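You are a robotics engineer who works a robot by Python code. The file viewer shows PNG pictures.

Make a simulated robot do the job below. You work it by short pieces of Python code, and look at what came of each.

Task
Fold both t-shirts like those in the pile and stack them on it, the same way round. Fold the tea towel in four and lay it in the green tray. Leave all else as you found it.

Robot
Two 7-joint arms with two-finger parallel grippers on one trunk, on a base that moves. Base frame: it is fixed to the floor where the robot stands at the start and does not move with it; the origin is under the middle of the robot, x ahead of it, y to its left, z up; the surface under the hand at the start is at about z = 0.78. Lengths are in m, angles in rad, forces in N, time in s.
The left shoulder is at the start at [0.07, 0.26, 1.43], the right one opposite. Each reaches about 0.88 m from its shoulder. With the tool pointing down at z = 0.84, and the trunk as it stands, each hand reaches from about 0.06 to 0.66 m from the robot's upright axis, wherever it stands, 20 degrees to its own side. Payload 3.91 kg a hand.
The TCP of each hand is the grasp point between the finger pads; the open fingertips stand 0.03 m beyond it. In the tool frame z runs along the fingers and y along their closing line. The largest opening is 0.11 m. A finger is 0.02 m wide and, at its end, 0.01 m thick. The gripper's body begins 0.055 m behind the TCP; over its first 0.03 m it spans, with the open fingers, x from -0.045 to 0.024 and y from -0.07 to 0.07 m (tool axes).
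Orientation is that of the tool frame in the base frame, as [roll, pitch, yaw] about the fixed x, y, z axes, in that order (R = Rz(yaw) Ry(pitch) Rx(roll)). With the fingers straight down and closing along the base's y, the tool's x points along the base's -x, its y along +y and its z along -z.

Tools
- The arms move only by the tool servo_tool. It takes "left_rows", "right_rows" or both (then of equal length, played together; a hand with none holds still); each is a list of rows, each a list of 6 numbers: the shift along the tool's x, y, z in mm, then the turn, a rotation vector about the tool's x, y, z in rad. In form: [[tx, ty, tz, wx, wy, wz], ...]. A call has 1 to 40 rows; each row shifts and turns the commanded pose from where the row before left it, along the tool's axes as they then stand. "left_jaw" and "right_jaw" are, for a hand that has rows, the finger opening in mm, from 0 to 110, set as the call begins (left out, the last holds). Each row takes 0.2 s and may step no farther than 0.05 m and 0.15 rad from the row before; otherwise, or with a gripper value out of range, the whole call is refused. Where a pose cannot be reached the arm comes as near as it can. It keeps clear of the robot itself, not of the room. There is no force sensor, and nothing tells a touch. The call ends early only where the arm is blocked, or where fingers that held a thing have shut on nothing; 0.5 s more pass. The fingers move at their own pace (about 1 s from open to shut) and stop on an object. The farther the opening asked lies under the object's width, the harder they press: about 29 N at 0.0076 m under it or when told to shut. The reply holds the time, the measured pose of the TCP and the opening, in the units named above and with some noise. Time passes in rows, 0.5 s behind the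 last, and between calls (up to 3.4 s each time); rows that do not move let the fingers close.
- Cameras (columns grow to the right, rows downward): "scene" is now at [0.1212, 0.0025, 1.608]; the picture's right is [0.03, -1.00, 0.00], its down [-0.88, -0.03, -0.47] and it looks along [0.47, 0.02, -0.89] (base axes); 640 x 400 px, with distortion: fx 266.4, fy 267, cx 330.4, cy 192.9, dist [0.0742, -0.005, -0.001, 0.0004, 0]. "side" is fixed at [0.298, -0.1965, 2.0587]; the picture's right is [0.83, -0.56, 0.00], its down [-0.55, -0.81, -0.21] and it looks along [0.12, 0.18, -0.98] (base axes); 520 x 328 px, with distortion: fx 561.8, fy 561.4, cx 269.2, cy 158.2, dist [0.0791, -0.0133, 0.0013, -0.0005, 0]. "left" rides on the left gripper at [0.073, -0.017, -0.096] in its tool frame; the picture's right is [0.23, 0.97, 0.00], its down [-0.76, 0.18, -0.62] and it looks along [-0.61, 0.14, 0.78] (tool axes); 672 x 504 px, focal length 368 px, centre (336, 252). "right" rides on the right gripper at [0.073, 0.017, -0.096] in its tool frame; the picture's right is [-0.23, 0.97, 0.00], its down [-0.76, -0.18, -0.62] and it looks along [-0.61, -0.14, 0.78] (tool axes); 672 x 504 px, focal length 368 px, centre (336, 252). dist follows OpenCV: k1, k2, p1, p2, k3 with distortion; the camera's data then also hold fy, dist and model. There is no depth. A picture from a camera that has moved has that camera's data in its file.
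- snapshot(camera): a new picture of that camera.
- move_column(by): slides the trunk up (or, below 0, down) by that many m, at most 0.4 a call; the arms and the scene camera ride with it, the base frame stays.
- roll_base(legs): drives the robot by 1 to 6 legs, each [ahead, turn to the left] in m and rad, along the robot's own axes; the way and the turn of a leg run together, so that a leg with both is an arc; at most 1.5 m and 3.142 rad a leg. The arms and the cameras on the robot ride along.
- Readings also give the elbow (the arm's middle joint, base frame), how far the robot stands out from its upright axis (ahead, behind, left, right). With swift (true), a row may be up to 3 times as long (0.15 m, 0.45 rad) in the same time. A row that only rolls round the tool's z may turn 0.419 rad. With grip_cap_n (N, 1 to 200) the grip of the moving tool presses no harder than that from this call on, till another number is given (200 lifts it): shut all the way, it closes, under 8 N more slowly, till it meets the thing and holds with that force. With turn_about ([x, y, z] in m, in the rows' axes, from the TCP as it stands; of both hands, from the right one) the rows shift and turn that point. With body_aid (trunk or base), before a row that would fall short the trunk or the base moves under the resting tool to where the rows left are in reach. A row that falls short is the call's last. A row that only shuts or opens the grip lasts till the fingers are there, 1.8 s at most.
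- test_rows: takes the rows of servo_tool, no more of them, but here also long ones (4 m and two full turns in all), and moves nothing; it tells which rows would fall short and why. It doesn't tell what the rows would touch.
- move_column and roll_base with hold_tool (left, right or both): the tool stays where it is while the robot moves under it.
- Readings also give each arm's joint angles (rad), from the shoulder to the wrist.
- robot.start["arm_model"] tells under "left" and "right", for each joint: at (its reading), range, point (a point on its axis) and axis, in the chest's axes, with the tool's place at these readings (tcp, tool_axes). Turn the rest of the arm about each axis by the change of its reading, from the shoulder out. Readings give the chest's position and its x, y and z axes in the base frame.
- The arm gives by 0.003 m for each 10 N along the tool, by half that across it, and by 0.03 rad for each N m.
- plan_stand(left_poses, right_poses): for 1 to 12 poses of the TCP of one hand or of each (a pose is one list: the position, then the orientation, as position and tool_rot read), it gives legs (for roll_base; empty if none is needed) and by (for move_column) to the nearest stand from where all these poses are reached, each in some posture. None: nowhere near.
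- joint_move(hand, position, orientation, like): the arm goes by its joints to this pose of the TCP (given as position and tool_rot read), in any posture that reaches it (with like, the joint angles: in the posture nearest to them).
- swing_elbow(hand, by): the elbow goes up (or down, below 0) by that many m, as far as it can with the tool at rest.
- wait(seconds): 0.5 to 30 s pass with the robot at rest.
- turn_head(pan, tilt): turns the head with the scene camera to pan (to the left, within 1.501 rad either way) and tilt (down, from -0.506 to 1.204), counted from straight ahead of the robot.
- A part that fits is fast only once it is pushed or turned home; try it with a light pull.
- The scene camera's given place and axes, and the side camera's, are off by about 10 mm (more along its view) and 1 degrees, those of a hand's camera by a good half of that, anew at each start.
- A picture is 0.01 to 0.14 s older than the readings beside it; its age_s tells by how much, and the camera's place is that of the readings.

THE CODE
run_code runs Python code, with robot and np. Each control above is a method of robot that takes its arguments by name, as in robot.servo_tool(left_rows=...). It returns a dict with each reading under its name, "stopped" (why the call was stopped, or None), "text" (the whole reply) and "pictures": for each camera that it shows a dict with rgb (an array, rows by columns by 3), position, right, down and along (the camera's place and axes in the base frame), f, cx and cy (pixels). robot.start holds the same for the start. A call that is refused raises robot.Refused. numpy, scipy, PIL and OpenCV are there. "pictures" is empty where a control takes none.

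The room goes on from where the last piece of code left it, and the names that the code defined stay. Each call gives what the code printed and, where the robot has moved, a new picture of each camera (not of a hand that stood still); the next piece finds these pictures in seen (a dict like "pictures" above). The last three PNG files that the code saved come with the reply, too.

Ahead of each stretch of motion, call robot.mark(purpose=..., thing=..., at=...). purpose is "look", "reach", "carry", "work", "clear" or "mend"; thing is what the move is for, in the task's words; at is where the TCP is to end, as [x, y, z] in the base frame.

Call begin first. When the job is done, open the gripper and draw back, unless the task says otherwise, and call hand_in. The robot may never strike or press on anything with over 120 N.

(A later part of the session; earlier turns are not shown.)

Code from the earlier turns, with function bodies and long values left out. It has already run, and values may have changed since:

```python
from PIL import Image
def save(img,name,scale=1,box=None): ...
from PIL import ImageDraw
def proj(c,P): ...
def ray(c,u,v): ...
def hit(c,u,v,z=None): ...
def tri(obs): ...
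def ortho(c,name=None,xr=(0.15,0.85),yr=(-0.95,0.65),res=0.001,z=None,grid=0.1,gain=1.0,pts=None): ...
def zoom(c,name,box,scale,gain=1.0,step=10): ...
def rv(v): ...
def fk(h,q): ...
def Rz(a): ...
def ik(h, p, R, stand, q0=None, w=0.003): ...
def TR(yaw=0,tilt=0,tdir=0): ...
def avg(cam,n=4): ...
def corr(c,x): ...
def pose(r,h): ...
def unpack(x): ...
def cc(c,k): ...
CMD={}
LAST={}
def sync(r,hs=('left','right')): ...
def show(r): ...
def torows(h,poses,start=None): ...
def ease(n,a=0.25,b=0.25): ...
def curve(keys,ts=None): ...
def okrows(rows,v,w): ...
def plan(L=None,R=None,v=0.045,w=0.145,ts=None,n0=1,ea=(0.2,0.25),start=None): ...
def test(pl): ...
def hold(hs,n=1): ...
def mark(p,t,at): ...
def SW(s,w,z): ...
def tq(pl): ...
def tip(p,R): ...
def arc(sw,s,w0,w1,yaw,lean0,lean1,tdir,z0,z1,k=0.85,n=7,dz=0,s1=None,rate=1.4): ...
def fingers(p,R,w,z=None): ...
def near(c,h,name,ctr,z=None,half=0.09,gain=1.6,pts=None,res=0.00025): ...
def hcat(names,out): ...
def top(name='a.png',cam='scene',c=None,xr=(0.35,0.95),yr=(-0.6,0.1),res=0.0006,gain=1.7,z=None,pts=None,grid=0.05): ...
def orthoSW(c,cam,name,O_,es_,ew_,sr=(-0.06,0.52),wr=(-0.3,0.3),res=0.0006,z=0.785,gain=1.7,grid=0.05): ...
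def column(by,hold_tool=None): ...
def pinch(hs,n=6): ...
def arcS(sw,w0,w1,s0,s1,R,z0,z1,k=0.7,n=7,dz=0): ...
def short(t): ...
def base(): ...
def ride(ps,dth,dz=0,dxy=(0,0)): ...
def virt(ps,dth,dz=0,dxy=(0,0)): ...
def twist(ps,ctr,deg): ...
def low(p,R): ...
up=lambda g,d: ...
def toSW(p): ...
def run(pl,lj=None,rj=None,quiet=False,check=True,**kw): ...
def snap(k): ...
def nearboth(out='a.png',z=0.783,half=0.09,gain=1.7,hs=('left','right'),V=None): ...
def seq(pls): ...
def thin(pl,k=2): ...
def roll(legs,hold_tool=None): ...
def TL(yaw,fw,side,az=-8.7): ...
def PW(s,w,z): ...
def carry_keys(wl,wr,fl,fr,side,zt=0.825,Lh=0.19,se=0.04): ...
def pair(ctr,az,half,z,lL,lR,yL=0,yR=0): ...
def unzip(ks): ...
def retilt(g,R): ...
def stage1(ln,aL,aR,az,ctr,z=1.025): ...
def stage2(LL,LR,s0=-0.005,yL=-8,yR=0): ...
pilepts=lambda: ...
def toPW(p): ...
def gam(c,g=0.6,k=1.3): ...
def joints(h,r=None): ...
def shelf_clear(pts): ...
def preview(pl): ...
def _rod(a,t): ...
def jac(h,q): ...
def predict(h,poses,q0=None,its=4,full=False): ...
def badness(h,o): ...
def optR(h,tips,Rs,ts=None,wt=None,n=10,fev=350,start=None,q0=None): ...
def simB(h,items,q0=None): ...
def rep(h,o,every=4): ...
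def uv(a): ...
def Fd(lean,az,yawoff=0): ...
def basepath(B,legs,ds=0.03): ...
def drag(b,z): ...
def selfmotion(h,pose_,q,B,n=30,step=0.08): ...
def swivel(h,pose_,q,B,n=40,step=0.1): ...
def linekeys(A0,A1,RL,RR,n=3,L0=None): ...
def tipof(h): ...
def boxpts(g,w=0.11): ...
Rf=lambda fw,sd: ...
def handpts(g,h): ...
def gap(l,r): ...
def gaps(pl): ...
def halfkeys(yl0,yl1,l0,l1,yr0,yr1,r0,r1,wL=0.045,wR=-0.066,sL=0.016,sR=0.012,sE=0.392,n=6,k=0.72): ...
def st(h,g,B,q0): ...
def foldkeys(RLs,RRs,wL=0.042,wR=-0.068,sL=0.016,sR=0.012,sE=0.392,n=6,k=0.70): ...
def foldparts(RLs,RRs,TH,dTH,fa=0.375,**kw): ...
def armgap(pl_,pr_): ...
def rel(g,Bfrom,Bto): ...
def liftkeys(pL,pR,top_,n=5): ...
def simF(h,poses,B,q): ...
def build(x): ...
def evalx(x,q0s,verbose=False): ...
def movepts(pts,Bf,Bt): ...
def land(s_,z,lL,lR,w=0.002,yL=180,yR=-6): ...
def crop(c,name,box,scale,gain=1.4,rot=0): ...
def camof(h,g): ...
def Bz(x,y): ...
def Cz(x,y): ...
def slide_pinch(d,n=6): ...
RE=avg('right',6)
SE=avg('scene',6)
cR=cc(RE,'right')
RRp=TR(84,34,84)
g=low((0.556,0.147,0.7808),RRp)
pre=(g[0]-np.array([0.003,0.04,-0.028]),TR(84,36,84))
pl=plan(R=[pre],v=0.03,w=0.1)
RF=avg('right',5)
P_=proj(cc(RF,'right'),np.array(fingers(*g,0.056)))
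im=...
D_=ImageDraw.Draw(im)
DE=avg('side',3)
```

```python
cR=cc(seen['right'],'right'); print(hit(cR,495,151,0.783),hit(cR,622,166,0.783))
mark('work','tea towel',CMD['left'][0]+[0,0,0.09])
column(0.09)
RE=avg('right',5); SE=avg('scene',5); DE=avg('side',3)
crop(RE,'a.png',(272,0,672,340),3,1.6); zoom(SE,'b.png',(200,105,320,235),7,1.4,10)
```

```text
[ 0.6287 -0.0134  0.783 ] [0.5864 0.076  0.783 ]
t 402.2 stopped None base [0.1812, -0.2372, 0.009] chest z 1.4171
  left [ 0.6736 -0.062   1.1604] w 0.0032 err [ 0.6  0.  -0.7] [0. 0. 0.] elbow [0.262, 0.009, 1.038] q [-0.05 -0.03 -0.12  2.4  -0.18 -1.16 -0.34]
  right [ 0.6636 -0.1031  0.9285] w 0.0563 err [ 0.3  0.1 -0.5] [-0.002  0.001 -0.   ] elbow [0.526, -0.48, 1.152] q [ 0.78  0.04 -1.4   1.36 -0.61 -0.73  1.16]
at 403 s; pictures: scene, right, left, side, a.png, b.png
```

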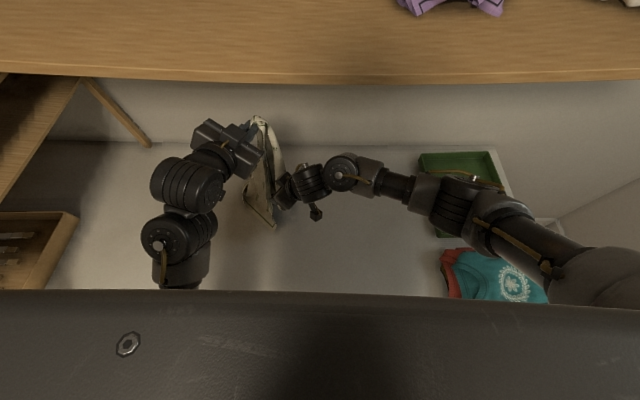

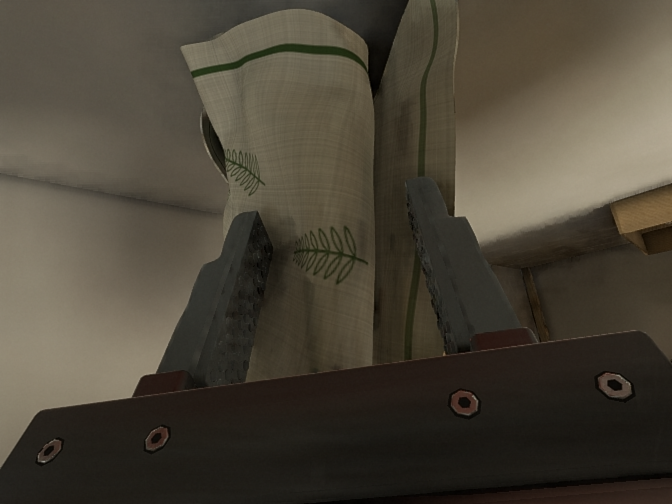

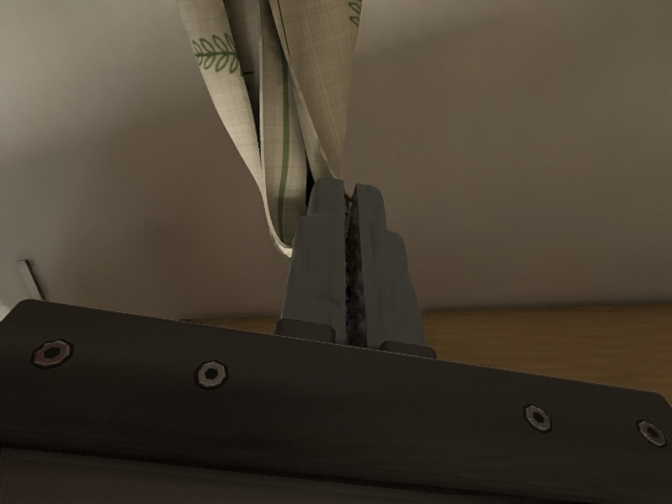

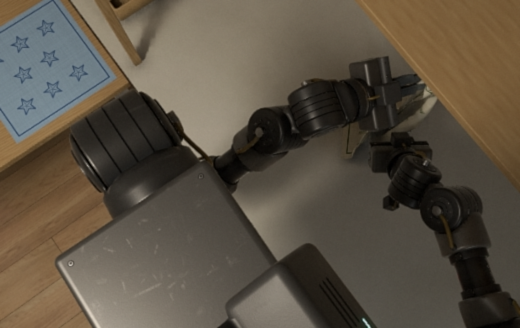

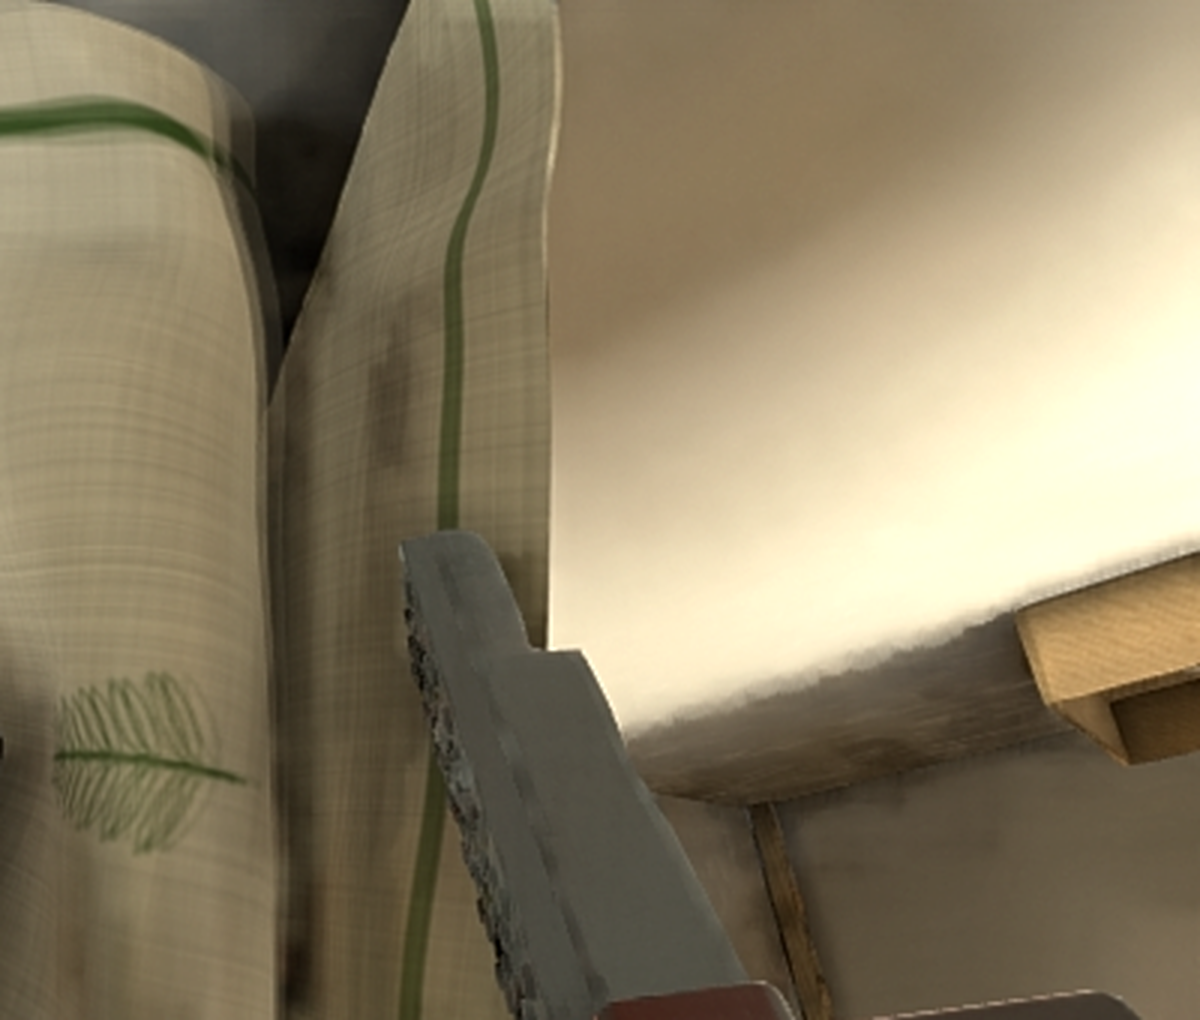

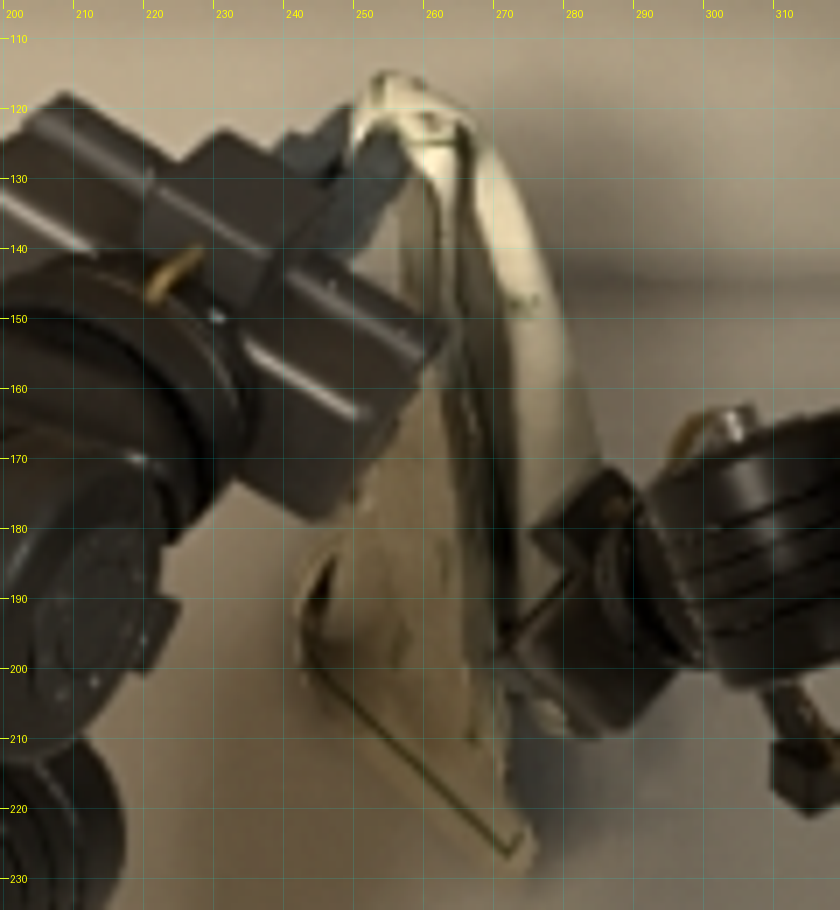

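```python
RE=avg('right',3); SE=avg('scene',8); DE=avg('side',8)
top('a.png','scene',SE,xr=(0.50,0.80),yr=(-0.18,0.12),res=0.0004,gain=1.8,z=0.783)
top('b.png','side',DE,xr=(0.50,0.80),yr=(-0.18,0.12),res=0.0004,gain=1.8,z=0.783)
hcat(['a.png','b.png'],'a.png')
crop(RE,'b.png',(150,0,600,340),2.5,1.6)
print(LAST['clock'])
```

```text
402.2
at 404 s; pictures: b.png
```

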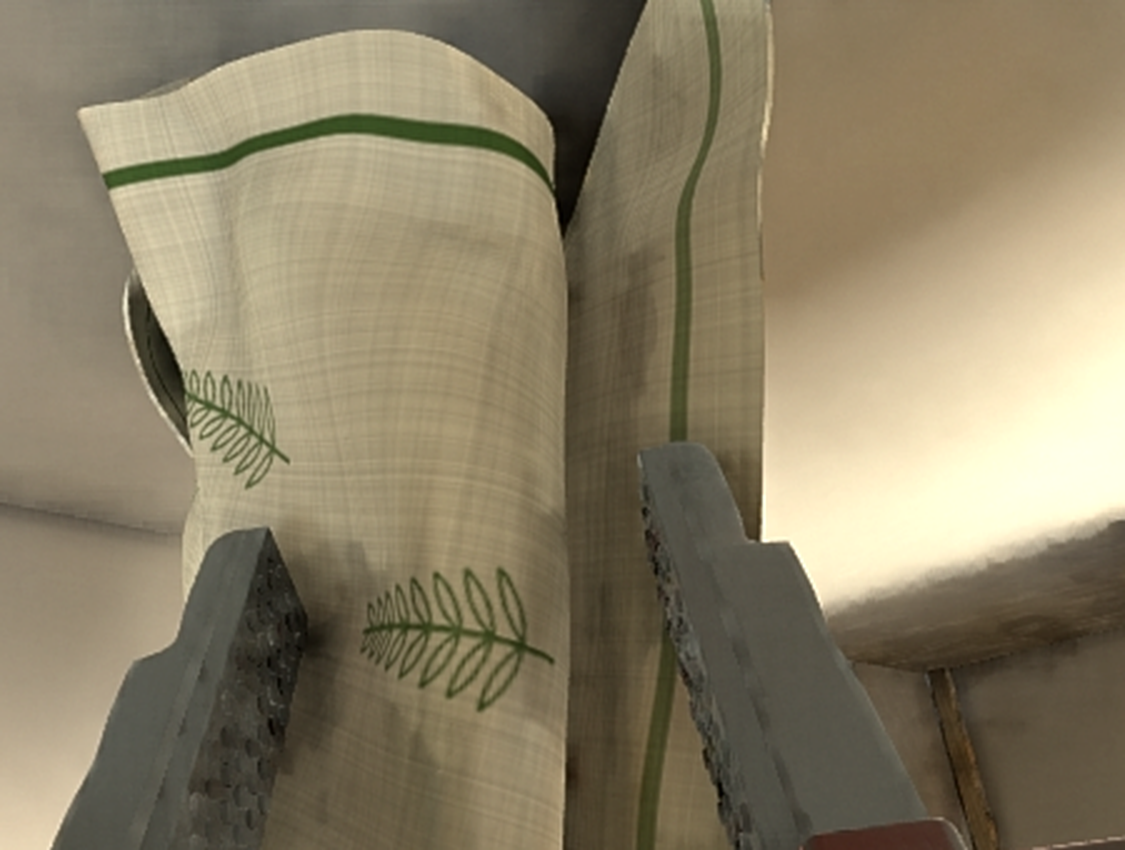

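```python
top('t1.png','scene',SE,xr=(0.50,0.80),yr=(-0.18,0.12),res=0.0004,gain=1.8,z=0.783)
top('t2.png','side',DE,xr=(0.50,0.80),yr=(-0.18,0.12),res=0.0004,gain=1.8,z=0.783)
hcat(['t1.png','t2.png'],'a.png')
zoom(DE,'b.png',(330,90,420,175),10,1.6,10)
```

```text
at 404 s; pictures: a.png, b.png
```

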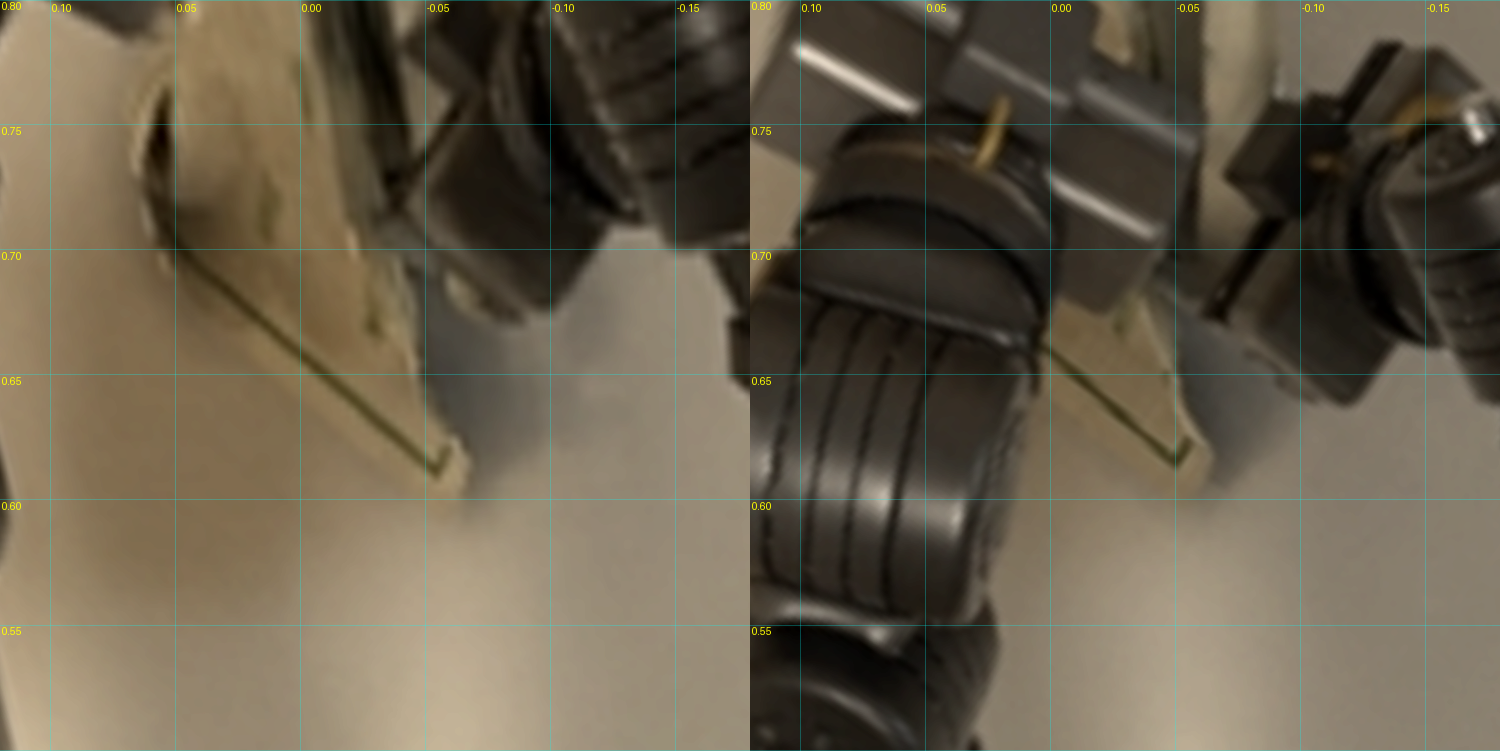

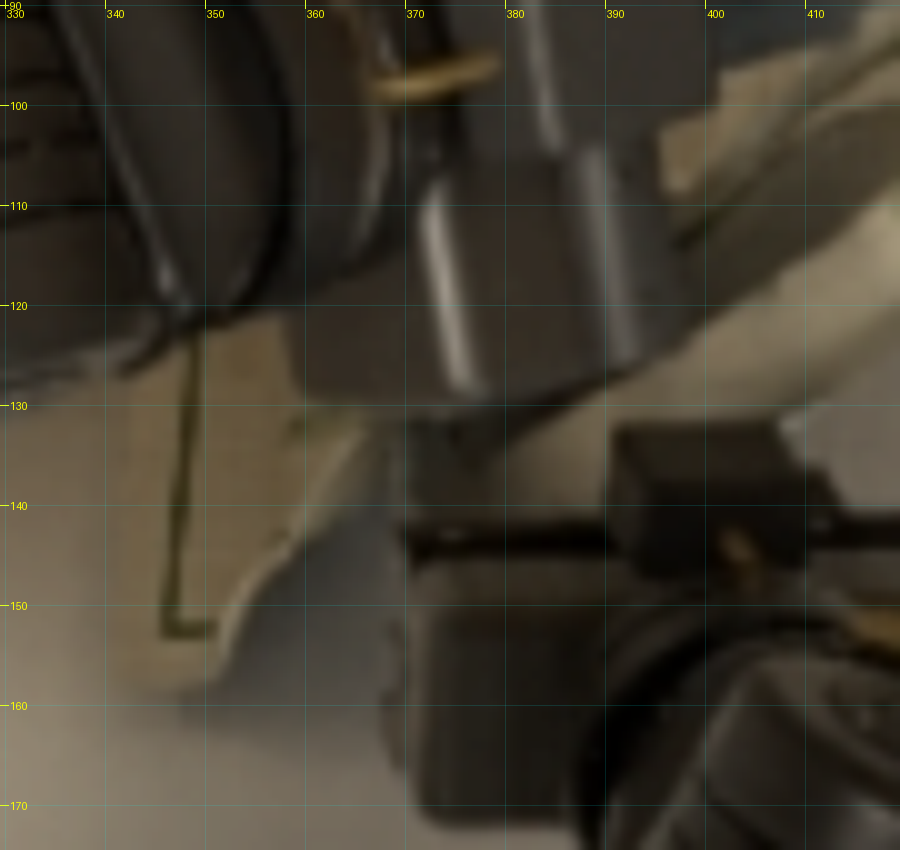

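```python
C2=np.array([0.592,-0.053,0.781]); eS=np.r_[uv(48)[:2],0]; eL=np.r_[uv(-42)[:2],0]
RRp=TR(46,38,46)
g=low(C2+0.011*eL+0.006*eS+[0,0,-0.0005],RRp)
pre=(g[0]-0.04*eS+[0,0,0.022],RRp)
k1=(CMD['right'][0]+[-0.05,-0.035,-0.03],TR(52,37,52))
pl=plan(R=[k1,pre],v=0.03,w=0.1); preview(pl); print([round(gap(CMD['left'],x),3) for x in pl['right']],gap(CMD['left'],g)); rep('right',predict('right',pl['right']),3)
mark('reach','tea towel',g[0])
run(pl,rj=40)
def overlay(c,h,pts,name,box=(160,80,540,340),k=3.5,gain=1.5):
    P_=proj(cc(c,h),np.array(pts)); im=Image.fromarray(np.clip(c['rgb']*gain,0,255).astype(np.uint8)).crop(box); im=im.resize((int(im.width*k),int(im.height*k)),Image.LANCZOS); D_=ImageDraw.Draw(im)
    for u,v in P_: x,y=(u+.5-box[0])*k,(v+.5-box[1])*k; D_.ellipse((x-4,y-4,x+4,y+4),outline=(255,0,0))
    im.save(name)
RF=avg('right',4); overlay(RF,'right',fingers(*g,0.04),'a.png')
```

```text
right q [ 0.57  0.   -1.68  1.29 -0.02 -0.83  1.04] elbow [ 0.46 -0.46  1.1 ] clear shelf/rack/table [0.127 0.536 0.147] q6 min -0.87
[np.float64(0.068), np.float64(0.089), np.float64(0.103), np.float64(0.115), np.float64(0.124), np.float64(0.131), np.float64(0.135), np.float64(0.137)] 0.13121046770285183
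   r 0 [ 0.77  0.06 -1.4   1.4  -0.59 -0.75  1.17] elb [ 0.52 -0.49  1.15] wr [ 0.59 -0.2   1.08] clr [0.13 0.57 0.24] e 0.0
   r 3 [ 0.66  0.15 -1.52  1.53 -0.34 -0.87  1.12] elb [ 0.49 -0.52  1.12] wr [ 0.53 -0.23  1.04] clr [0.17 0.59 0.21] e 0.002
   r 6 [ 0.58  0.02 -1.67  1.33 -0.04 -0.84  1.04] elb [ 0.46 -0.47  1.1 ] wr [ 0.49 -0.18  0.99] clr [0.19 0.54 0.15] e 0.0
   r 7 [ 0.57  0.   -1.68  1.29 -0.02 -0.83  1.04] elb [ 0.46 -0.46  1.1 ] wr [ 0.49 -0.18  0.98] clr [0.2  0.54 0.15] e 0.001
t 406.3 stopped None base [0.1812, -0.2372, 0.009] chest z 1.4172
  left [ 0.6733 -0.0623  1.1611] w 0.0032 err [ 0.3 -0.3  0. ] [ 0.    -0.     0.001] elbow [0.262, 0.01, 1.038] q [-0.05 -0.02 -0.12  2.4  -0.19 -1.16 -0.33]
  right [ 0.5695 -0.0937  0.8322] w 0.0411 err [-0.6 -0.5 -0.1] [-0.005 -0.005 -0.001] elbow [0.456, -0.465, 1.097] q [ 0.57  0.   -1.68  1.29 -0.01 -0.84  1.03]
at 407 s; pictures: scene, right, side, a.png
```

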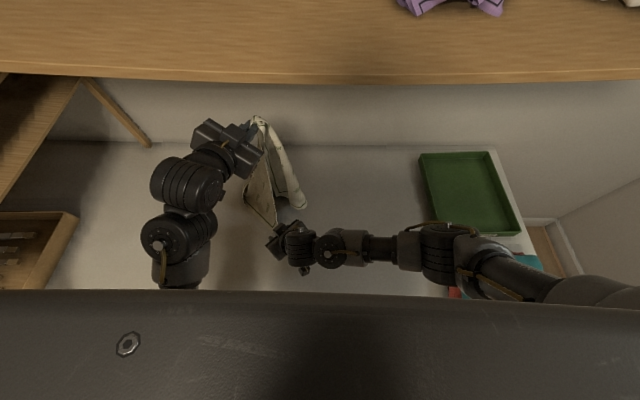

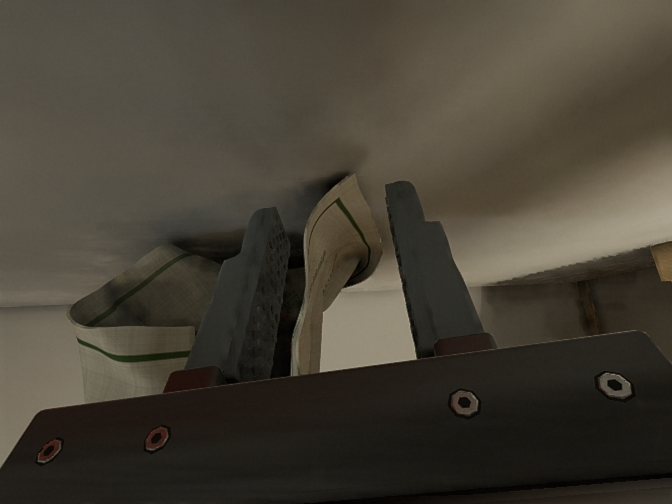

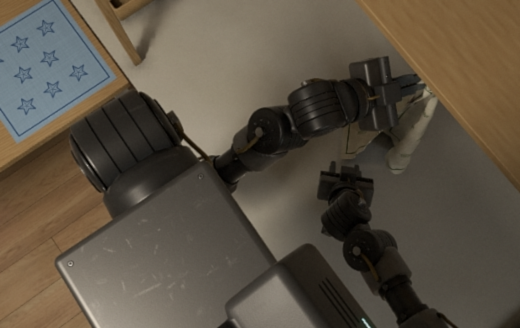

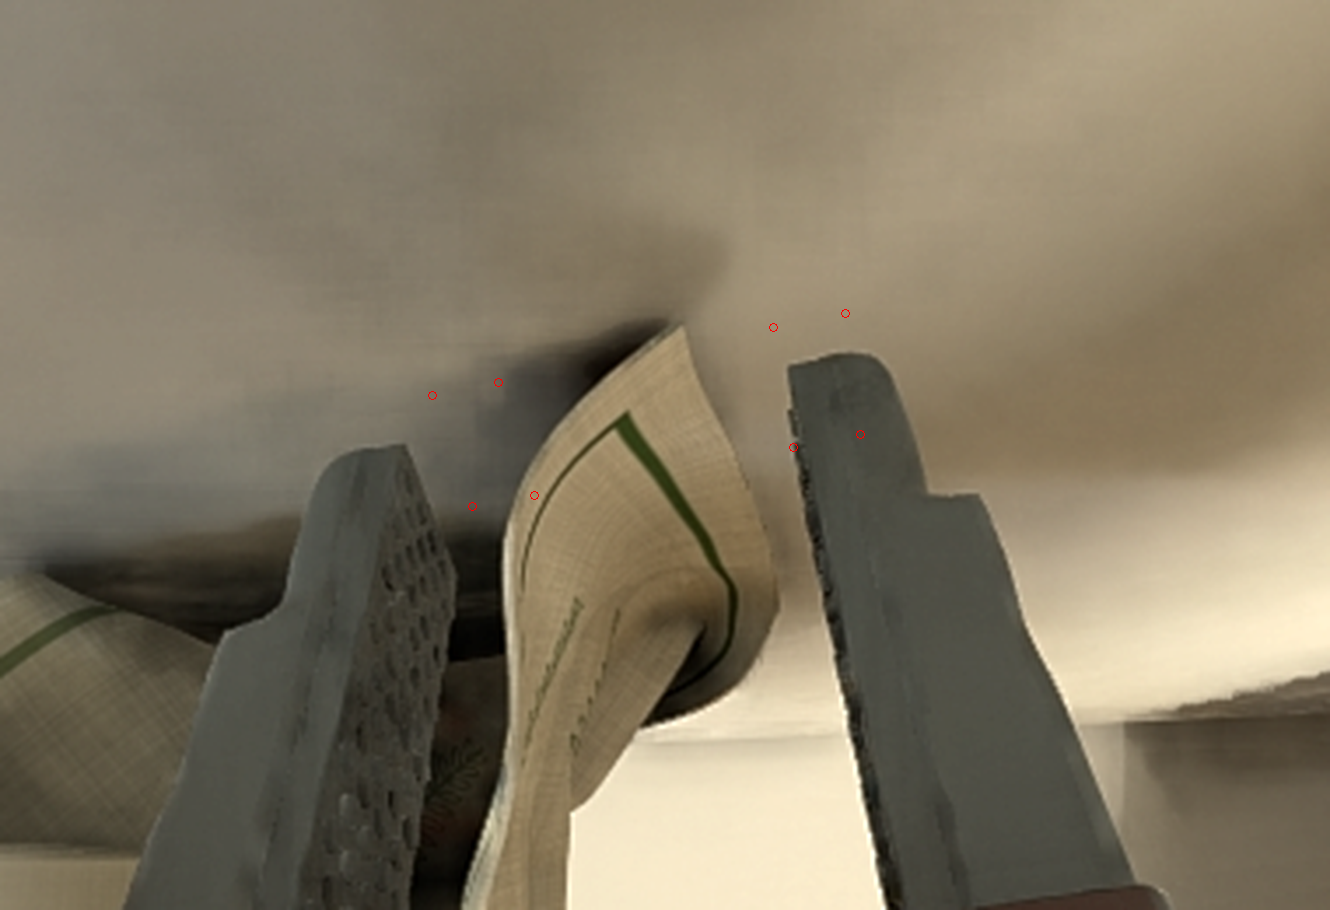

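```python
RF=snap('right'); cR=cc(RF,'right')
C2=hit(cR,160+682/3.5,80+325/3.5,0.782); print(C2, [np.round(hit(cR,160+507/3.5,80+530/3.5,z),3) for z in(0.80,0.81,0.82)])
C2[2]=0.781
g=low(C2+0.009*eL+0.007*eS+[0,0,0.0005],RRp)
k1=(g[0]-0.02*eS+[0,0,0.005],RRp)
mark('reach','tea towel',g[0])
run(plan(R=[k1,g],v=0.02),quiet=True)
crop(snap('right'),'a.png',(220,100,480,330),4,1.5)
```

```text
[ 0.5924 -0.0566  0.782 ] [array([ 0.628, -0.065,  0.8  ]), array([ 0.602, -0.082,  0.81 ]), array([ 0.576, -0.099,  0.82 ])]
at 409 s; pictures: scene, right, side, a.png
```

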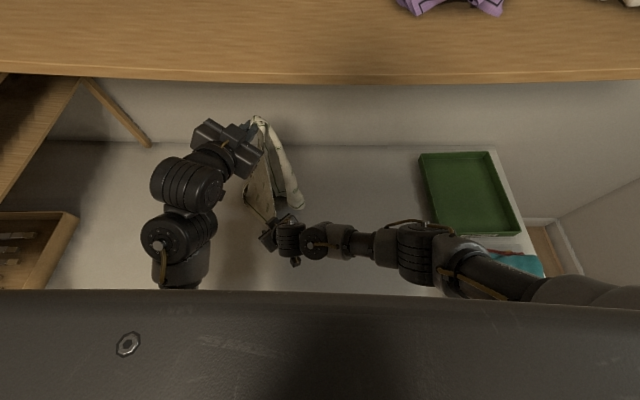

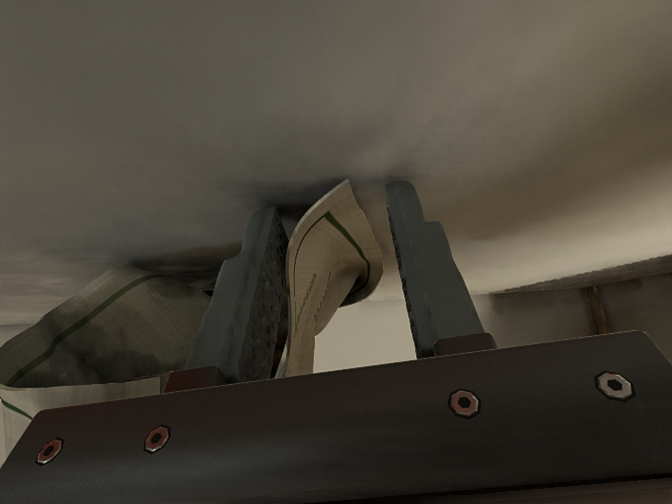

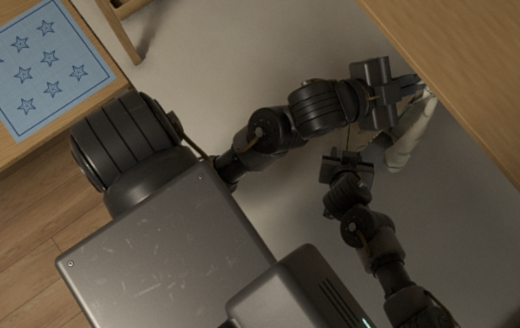

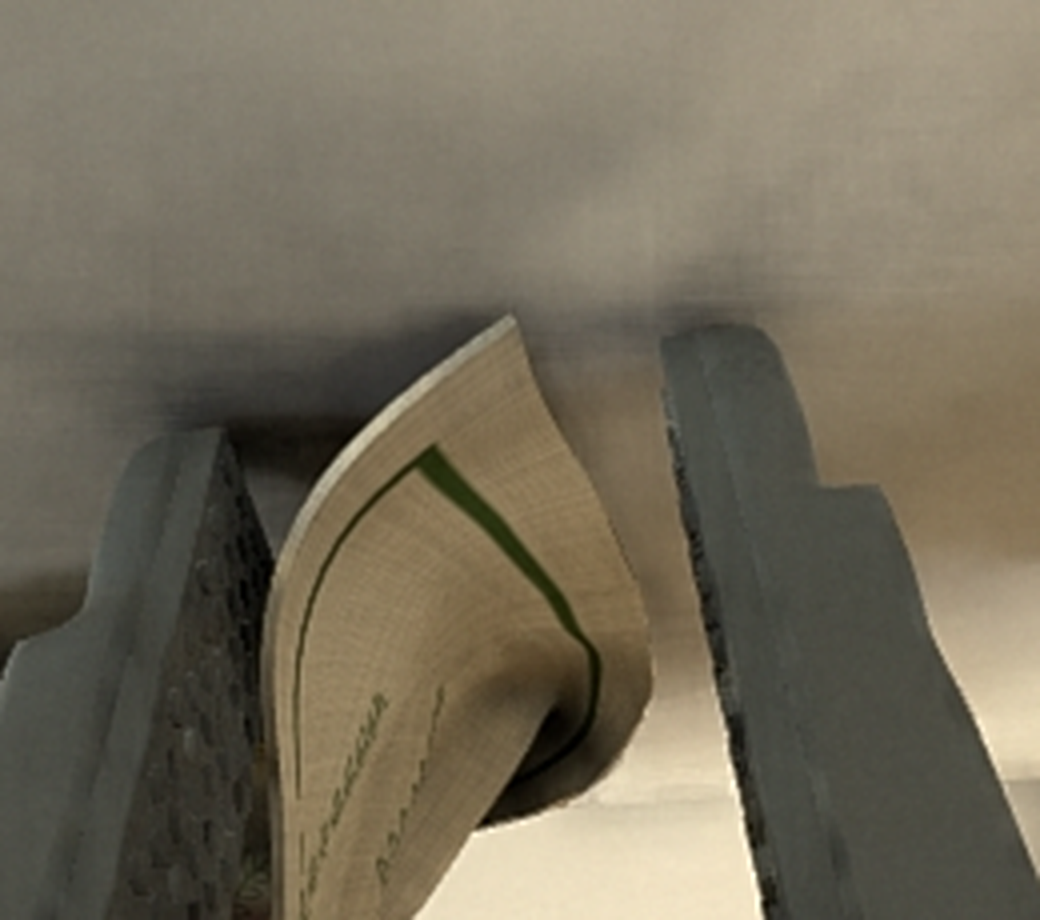

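```python
mark('reach','tea towel',CMD['right'][0]+0.003*eL+0.003*eS)
slide_pinch({'right':0.003*eL+0.003*eS},n=5)
crop(snap('right'),'a.png',(220,100,480,330),4,1.5)
```

```text
slow [0.0236]
t 411.2 stopped None base [0.1812, -0.2372, 0.01] chest z 1.4172
  left [ 0.6732 -0.0621  1.1611] w 0.0032 err [ 0.2 -0.1  0. ] [0. 0. 0.] elbow [0.262, 0.01, 1.038] q [-0.05 -0.02 -0.12  2.4  -0.19 -1.16 -0.33]
  right [ 0.6008 -0.0652  0.8119] w 0.002 err [ 0.1 -0.3  0.6] [-0.004 -0.     0.002] elbow [0.457, -0.418, 1.106] q [ 0.58 -0.13 -1.66  1.02 -0.06 -0.69  1.04]
at 411 s; pictures: scene, right, side, a.png
```

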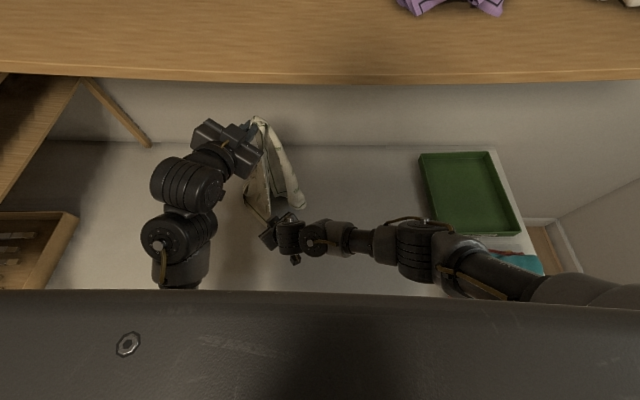

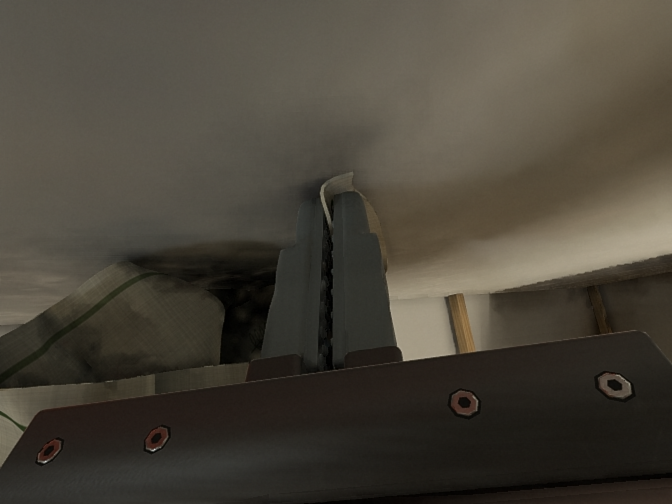

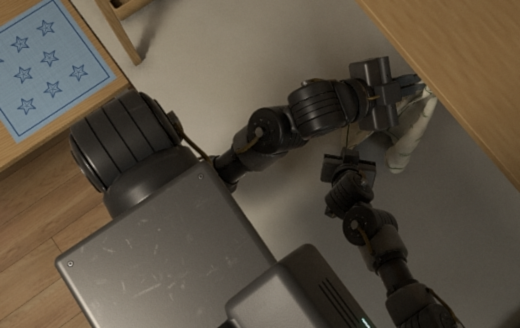

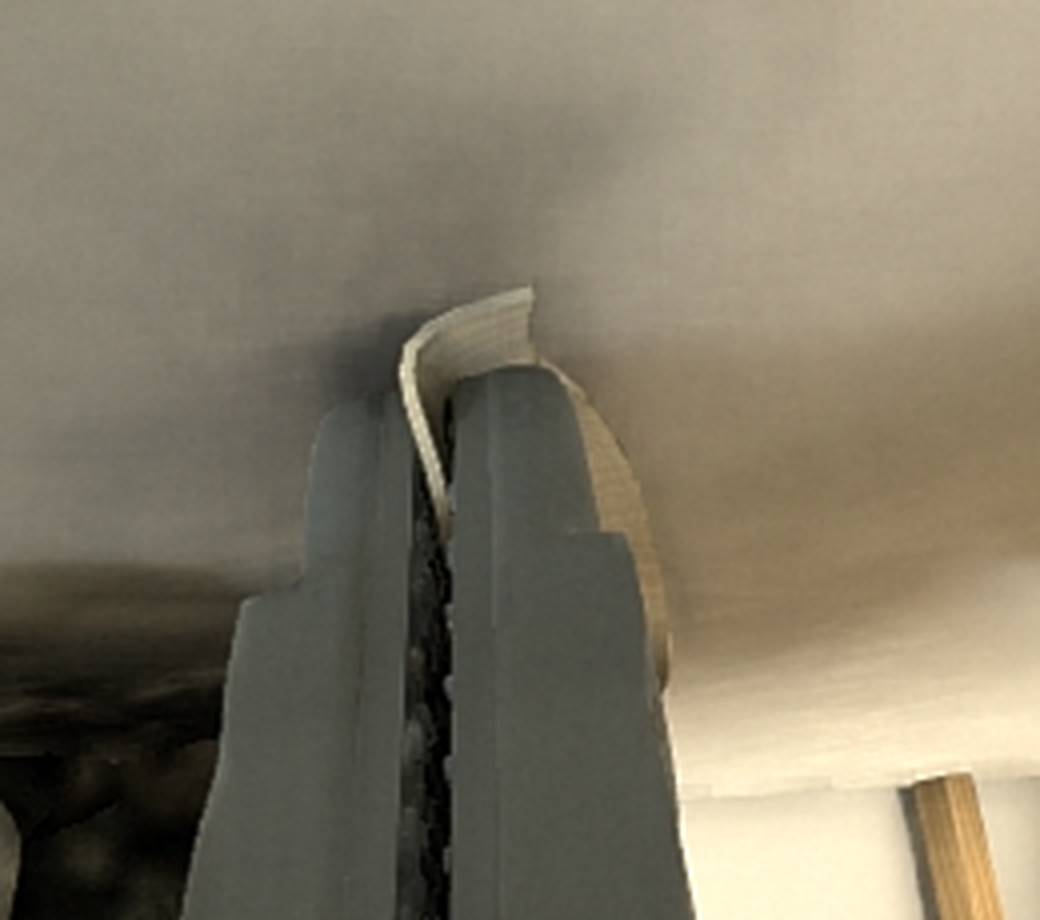

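```python
tl,tr_=tipof('left'),tipof('right'); print(tl,tr_,np.linalg.norm(tl-tr_))
def handshelf(h,g):
    q=handpts(g,h); dx=np.maximum(0,(0.605-0.04*q[:,1])-q[:,0]); dz=np.maximum(0,1.31-q[:,2]); return np.hypot(dx,dz).min()
def spread(xe=0.70,ze=1.14,yawE=140,n=6,span=0.372):
    Lk=[];Rk=[]
    d0=tr_-tl; d0n=d0/np.linalg.norm(d0); d1=np.array([0,-1.,0])
    for f in np.linspace(0,1,n+1)[1:]:
        pL=tl+(np.array([xe,-0.052,ze])-tl)*f+np.array([0,0,-0.03])*np.sin(np.pi*f)
        om=np.arccos(d0n@d1); d=(np.sin((1-f)*om)*d0n+np.sin(f*om)*d1)/np.sin(om)
        ln=np.linalg.norm(d0)+(span-np.linalg.norm(d0))*f-0.03*np.sin(np.pi*f)
        Lk.append(tip(pL,TR(-37+(yawE+37)*f,68-10*np.sin(np.pi*f)+2*f,-12+4*f)))
        Rk.append(tip(pL+d*ln,TR(46+(86-46)*f,38+(70-38)*f,46+(6-46)*min(1,f*1.15))))
    return Lk,Rk
Lk,Rk=spread()
pl=plan(L=Lk,R=Rk,v=0.04,w=0.145,ts=np.linspace(0,1,7)); print(len(pl['left']),gaps(pl).min())
for h in pl:
    rep(h,predict(h,pl[h]),4); print(' hand-shelf',round(min(handshelf(h,g) for g in pl[h]),3))
print(short(tq(pl))[:200])
```

```text
[ 0.7002 -0.0677  1.1498] [ 0.6135 -0.0516  0.7877] 0.37267811995212785
28 0.13
   l 0 [-0.05 -0.02 -0.13  2.4  -0.18 -1.17 -0.32] elb [0.26 0.01 1.04] wr [ 0.5  -0.03  1.23] clr [0.08 0.32 0.2 ] e 0.0
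   l 4 [-0.05 -0.03 -0.14  2.38 -0.11 -1.21 -0.09] elb [0.26 0.01 1.04] wr [ 0.5  -0.03  1.23] clr [0.07 0.32 0.2 ] e 0.0
   l 8 [-0.03 -0.03 -0.19  2.36  0.04 -1.27  0.36] elb [0.27 0.01 1.04] wr [ 0.51 -0.03  1.23] clr [0.07 0.32 0.2 ] e 0.0
   l 12 [-0.03 -0.06 -0.22  2.35  0.22 -1.29  0.73] elb [ 0.27 -0.01  1.04] wr [ 0.51 -0.03  1.23] clr [0.07 0.32 0.2 ] e 0.0
   l 16 [-0.02  0.01 -0.3   2.36  0.37 -1.26  1.25] elb [0.27 0.02 1.04] wr [ 0.51 -0.03  1.23] clr [0.07 0.32 0.2 ] e 0.0
   l 20 [-0.03  0.11 -0.39  2.37  0.45 -1.16  1.86] elb [0.27 0.05 1.04] wr [ 0.5  -0.02  1.22] clr [0.08 0.29 0.2 ] e 0.0
   l 24 [-0.03  0.17 -0.44  2.38  0.48 -1.07  2.3 ] elb [0.27 0.07 1.04] wr [ 0.5  -0.02  1.22] clr [0.09 0.27 0.2 ] e 0.0
   l 27 [-0.04  0.16 -0.45  2.38  0.5  -1.05  2.38] elb [0.27 0.07 1.04] wr [ 0.5  -0.02  1.22] clr [0.09 0.27 0.2 ] e 0.0
 hand-shelf 0.034
   r 0 [ 0.58 -0.12 -1.66  1.03 -0.05 -0.69  1.04] elb [ 0.46 -0.42  1.11] wr [ 0.52 -0.15  0.96] clr [0.19 0.51 0.13] e 0.0
   r 4 [ 0.61  0.03 -1.78  1.22  0.1  -0.75  0.97] elb [ 0.47 -0.48  1.1 ] wr [ 0.51 -0.21  0.96] clr [0.19 0.57 0.12] e 0.0
   r 8 [ 0.7   0.23 -2.02  1.46  0.44 -0.85  0.75] elb [ 0.49 -0.55  1.12] wr [ 0.49 -0.29  0.96] clr [0.17 0.65 0.13] e 0.0
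   r 12 [ 0.81  0.34 -2.25  1.67  0.88 -0.97  0.38] elb [ 0.51 -0.6   1.15] wr [ 0.48 -0.36  1.  ] clr [0.14 0.72 0.16] e 0.0
   r 16 [ 0.76  0.48 -2.15  1.9   1.31 -0.96 -0.35] elb [ 0.48 -0.65  1.15] wr [ 0.48 -0.4   1.05] clr [0.16 0.76 0.19] e 0.0
   r 20 [ 0.45  0.56 -1.55  2.18  1.43 -0.9  -1.24] elb [ 0.4  -0.67  1.11] wr [ 0.48 -0.43  1.13] clr [0.17 0.78 0.26] e 0.0
   r 24 [ 0.32  0.48 -1.18  2.37  1.44 -0.96 -1.74] elb [ 0.38 -0.65  1.09] wr [ 0.49 -0.44  1.2 ] clr [0.12 0.78 0.25] e 0.002
   r 27 [ 0.29  0.42 -1.07  2.41  1.44 -0.99 -1.89] elb [ 0.37 -0.63  1.08] wr [ 0.49 -0.45  1.22] clr [0.1  0.77 0.24] e 0.0
 hand-shelf 0.059
every row is in reach
at 411 s; pictures: scene, side
```

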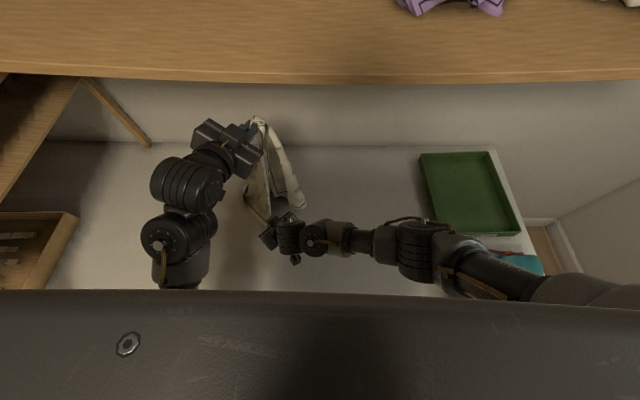

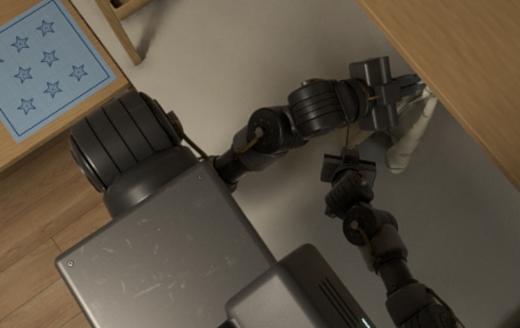

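```python
Bc=(*base(),LAST['chest position'][2])
o=swivel('right',CMD['right'],LAST['right_joint angles'],Bc,n=22); rep('right',o,3)
for i in(9,15):
    oo=predict('right',pl['right'],o[i][0]); print(i); rep('right',oo,7)
```

```text
r 0 [ 0.58 -0.12 -1.65  1.03 -0.06 -0.68  1.05] elb [ 0.46 -0.42  1.11] wr [ 0.52 -0.15  0.96] clr [0.19 0.51 0.13] e 0
   r 3 [ 0.49 -0.11 -1.48  1.03 -0.02 -0.69  0.82] elb [ 0.43 -0.42  1.09] wr [ 0.52 -0.15  0.96] clr [0.21 0.51 0.13] e 0
   r 6 [ 0.4  -0.13 -1.31  1.03  0.01 -0.69  0.6 ] elb [ 0.4  -0.41  1.08] wr [ 0.52 -0.15  0.96] clr [0.23 0.51 0.13] e 0
   r 9 [ 0.31 -0.16 -1.15  1.03  0.05 -0.68  0.37] elb [ 0.38 -0.4   1.07] wr [ 0.52 -0.15  0.96] clr [0.25 0.51 0.13] e 0
   r 12 [ 0.22 -0.21 -0.98  1.03  0.09 -0.67  0.14] elb [ 0.35 -0.39  1.07] wr [ 0.52 -0.15  0.96] clr [0.27 0.51 0.13] e 0
   r 15 [ 0.15 -0.28 -0.81  1.02  0.12 -0.66 -0.08] elb [ 0.33 -0.37  1.07] wr [ 0.52 -0.15  0.96] clr [0.28 0.51 0.13] e 0
   r 18 [ 0.08 -0.35 -0.64  1.02  0.14 -0.64 -0.31] elb [ 0.31 -0.35  1.07] wr [ 0.52 -0.15  0.96] clr [0.29 0.51 0.13] e 0
   r 21 [ 0.03 -0.43 -0.47  1.02  0.16 -0.61 -0.53] elb [ 0.29 -0.32  1.08] wr [ 0.52 -0.15  0.96] clr [0.29 0.51 0.13] e 0
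9
   r 0 [ 0.3  -0.17 -1.15  1.03  0.06 -0.68  0.37] elb [ 0.38 -0.41  1.07] wr [ 0.52 -0.15  0.96] clr [0.25 0.51 0.13] e 0.0
   r 7 [ 0.28  0.18 -1.31  1.41  0.29 -0.69  0.18] elb [ 0.37 -0.54  1.06] wr [ 0.49 -0.27  0.96] clr [0.26 0.63 0.12] e 0.0
   r 14 [ 0.31  0.49 -1.45  1.81  0.76 -0.77 -0.35] elb [ 0.37 -0.65  1.09] wr [ 0.48 -0.38  1.02] clr [0.26 0.74 0.17] e 0.0
   r 21 [ 0.33  0.54 -1.34  2.24  1.35 -0.9  -1.39] elb [ 0.37 -0.67  1.1 ] wr [ 0.48 -0.43  1.15] clr [0.16 0.79 0.26] e 0.002
   r 27 [ 0.29  0.42 -1.07  2.41  1.43 -0.99 -1.89] elb [ 0.37 -0.63  1.08] wr [ 0.49 -0.45  1.22] clr [0.1  0.77 0.24] e 0.0
15
   r 0 [ 0.15 -0.28 -0.82  1.02  0.12 -0.65 -0.09] elb [ 0.33 -0.37  1.07] wr [ 0.52 -0.15  0.96] clr [0.28 0.51 0.13] e 0.0
   r 7 [ 0.04  0.05 -0.89  1.41  0.2  -0.63 -0.23] elb [ 0.29 -0.49  1.04] wr [ 0.49 -0.27  0.96] clr [0.3  0.63 0.12] e 0.0
   r 14 [-0.    0.36 -0.94  1.83  0.48 -0.68 -0.61] elb [ 0.27 -0.61  1.05] wr [ 0.48 -0.38  1.02] clr [0.27 0.74 0.18] e 0.0
   r 21 [ 0.02  0.39 -0.85  2.25  0.91 -0.88 -1.43] elb [ 0.28 -0.62  1.06] wr [ 0.48 -0.43  1.15] clr [0.16 0.78 0.22] e 0.002
   r 27 [ 0.09  0.28 -0.73  2.4   1.03 -1.02 -1.83] elb [ 0.31 -0.58  1.05] wr [ 0.49 -0.45  1.22] clr [0.1  0.77 0.21] e 0.0
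at 411 s; pictures: none, as the robot has not moved
```

```python
mark('work','tea towel',CMD['right'][0])
r=robot.swing_elbow(hand='right',by=-0.045); show(r)
Lk,Rk=spread(xe=0.69,ze=1.135)
pl=plan(L=Lk,R=Rk,v=0.04,w=0.145,ts=np.linspace(0,1,7)); print(len(pl['left']),gaps(pl).min())
for h in pl:
    rep(h,predict(h,pl[h]),7); print(' hand-shelf',round(min(handshelf(h,g) for g in pl[h]),3))
print(short(tq(pl))[:200])
```

```text
t 412.4 stopped None base [0.1812, -0.2372, 0.01] chest z 1.4173
  left [ 0.6735 -0.0619  1.161 ] w 0.0032 err [ 0.5  0.1 -0.1] [0. 0. 0.] elbow [0.262, 0.01, 1.038] q [-0.05 -0.02 -0.12  2.4  -0.19 -1.16 -0.33]
  right [ 0.601  -0.0651  0.8116] w 0.0019 err [ 0.3 -0.2  0.3] [ 0.002 -0.001  0.002] elbow [0.419, -0.417, 1.085] q [ 0.45 -0.13 -1.41  1.02 -0.   -0.69  0.72]
28 0.13
   l 0 [-0.05 -0.03 -0.12  2.4  -0.18 -1.17 -0.32] elb [0.26 0.01 1.04] wr [ 0.5  -0.03  1.23] clr [0.08 0.32 0.2 ] e 0.0
   l 7 [-0.05 -0.03 -0.18  2.37  0.   -1.25  0.24] elb [0.26 0.01 1.04] wr [ 0.51 -0.03  1.23] clr [0.07 0.32 0.2 ] e 0.0
   l 14 [-0.05 -0.02 -0.27  2.36  0.31 -1.27  0.98] elb [0.26 0.01 1.04] wr [ 0.51 -0.03  1.22] clr [0.08 0.32 0.2 ] e 0.0
   l 21 [-0.05  0.14 -0.43  2.39  0.49 -1.11  2.  ] elb [0.26 0.07 1.04] wr [ 0.49 -0.02  1.21] clr [0.09 0.28 0.2 ] e 0.0
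   l 27 [-0.07  0.17 -0.47  2.4   0.53 -1.03  2.35] elb [0.25 0.07 1.04] wr [ 0.49 -0.02  1.21] clr [0.1  0.27 0.2 ] e 0.0
 hand-shelf 0.043
   r 0 [ 0.45 -0.12 -1.42  1.03  0.   -0.69  0.72] elb [ 0.42 -0.42  1.08] wr [ 0.52 -0.15  0.96] clr [0.22 0.51 0.13] e 0.0
   r 7 [ 0.48  0.21 -1.66  1.4   0.35 -0.75  0.5 ] elb [ 0.43 -0.55  1.08] wr [ 0.49 -0.27  0.96] clr [0.22 0.63 0.12] e 0.0
   r 14 [ 0.58  0.48 -1.9   1.79  0.99 -0.87 -0.16] elb [ 0.44 -0.64  1.12] wr [ 0.47 -0.38  1.02] clr [0.2  0.74 0.17] e 0.0
   r 21 [ 0.36  0.55 -1.42  2.25  1.43 -0.88 -1.41] elb [ 0.38 -0.67  1.1 ] wr [ 0.48 -0.43  1.15] clr [0.16 0.78 0.26] e 0.0
   r 27 [ 0.25  0.42 -1.07  2.43  1.43 -0.96 -1.91] elb [ 0.36 -0.63  1.08] wr [ 0.48 -0.45  1.21] clr [0.12 0.77 0.24] e 0.0
 hand-shelf 0.065
every row is in reach
at 413 s; pictures: scene, side
```

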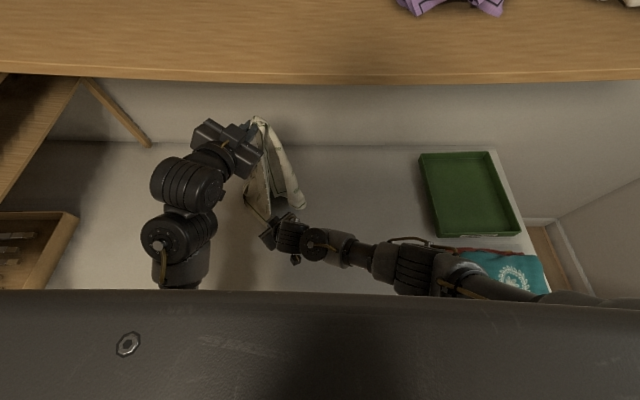

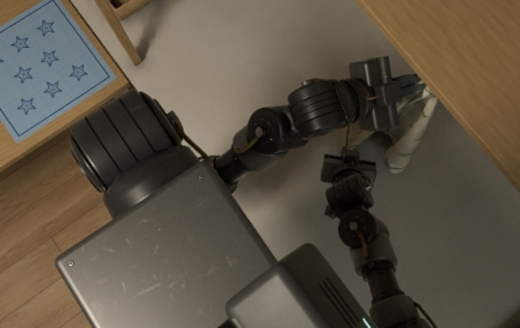

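```python
def spread(xe=0.69,ze=1.135,yawE=140,n=6,span=0.372):
    Lk=[];Rk=[]
    d0=tr_-tl; d0n=d0/np.linalg.norm(d0); d1=np.array([0,-1.,0])
    for f in np.linspace(0,1,n+1)[1:]:
        pL=tl+(np.array([xe,-0.052,ze])-tl)*f+np.array([0,0,-0.02])*np.sin(np.pi*f)
        om=np.arccos(d0n@d1); d=(np.sin((1-f)*om)*d0n+np.sin(f*om)*d1)/np.sin(om)
        ln=np.linalg.norm(d0)+(span-np.linalg.norm(d0))*f-0.025*np.sin(np.pi*f)
        Lk.append(tip(pL,TR(-37+(yawE+37)*f,68-8*np.sin(np.pi*f)+2*f,-12+4*f)))
        Rk.append(tip(pL+d*ln,TR(46+(86-46)*f,38+(70-38)*f,46+(24-46)*f)))
    return Lk,Rk
Lk,Rk=spread()
pl=plan(L=Lk,R=Rk,v=0.04,w=0.145,ts=np.linspace(0,1,7)); print(len(pl['left']),gaps(pl).min())
o=predict('right',pl['right']); rep('right',o,7)
assert max(abs(x[0][4]) for x in o)<1.4
mark('work','tea towel',Lk[-1][0])
run(pl)
SE=avg('scene',2); crop(SE,'a.png',(200,80,470,260),4.5,1.5)
```

```text
28 0.13
   r 0 [ 0.45 -0.12 -1.42  1.03 -0.   -0.69  0.72] elb [ 0.42 -0.42  1.08] wr [ 0.52 -0.15  0.96] clr [0.22 0.51 0.13] e 0.0
   r 7 [ 0.47  0.25 -1.58  1.43  0.24 -0.68  0.55] elb [ 0.42 -0.56  1.08] wr [ 0.5  -0.29  0.96] clr [0.22 0.64 0.13] e 0.0
   r 14 [ 0.54  0.64 -1.7   1.85  0.55 -0.67  0.15] elb [ 0.42 -0.7   1.14] wr [ 0.49 -0.42  1.03] clr [0.21 0.78 0.19] e 0.001
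   r 21 [ 0.66  0.92 -1.66  2.25  0.71 -0.75 -0.28] elb [ 0.41 -0.78  1.21] wr [ 0.49 -0.5   1.15] clr [0.15 0.84 0.3 ] e 0.001
   r 27 [ 0.74  0.97 -1.6   2.38  0.72 -0.85 -0.42] elb [ 0.42 -0.79  1.24] wr [ 0.5  -0.51  1.21] clr [0.1  0.84 0.34] e 0.0
t 418.7 stopped None base [0.1812, -0.2372, 0.01] chest z 1.4178
  left [ 0.6623 -0.0488  1.1454] w 0.0031 err [ 0.2 -0.7  0.1] [ 0.001 -0.002  0.002] elbow [0.255, 0.077, 1.042] q [-0.06  0.18 -0.48  2.39  0.55 -1.02  2.35]
  right [ 0.6642 -0.4357  1.1453] w 0.0019 err [-0.  -0.2  0. ] [ 0.004 -0.001 -0.002] elbow [0.413, -0.79, 1.236] q [ 0.71  0.97 -1.57  2.38  0.71 -0.84 -0.42]
at 419 s; pictures: scene, right, left, side, a.png
```

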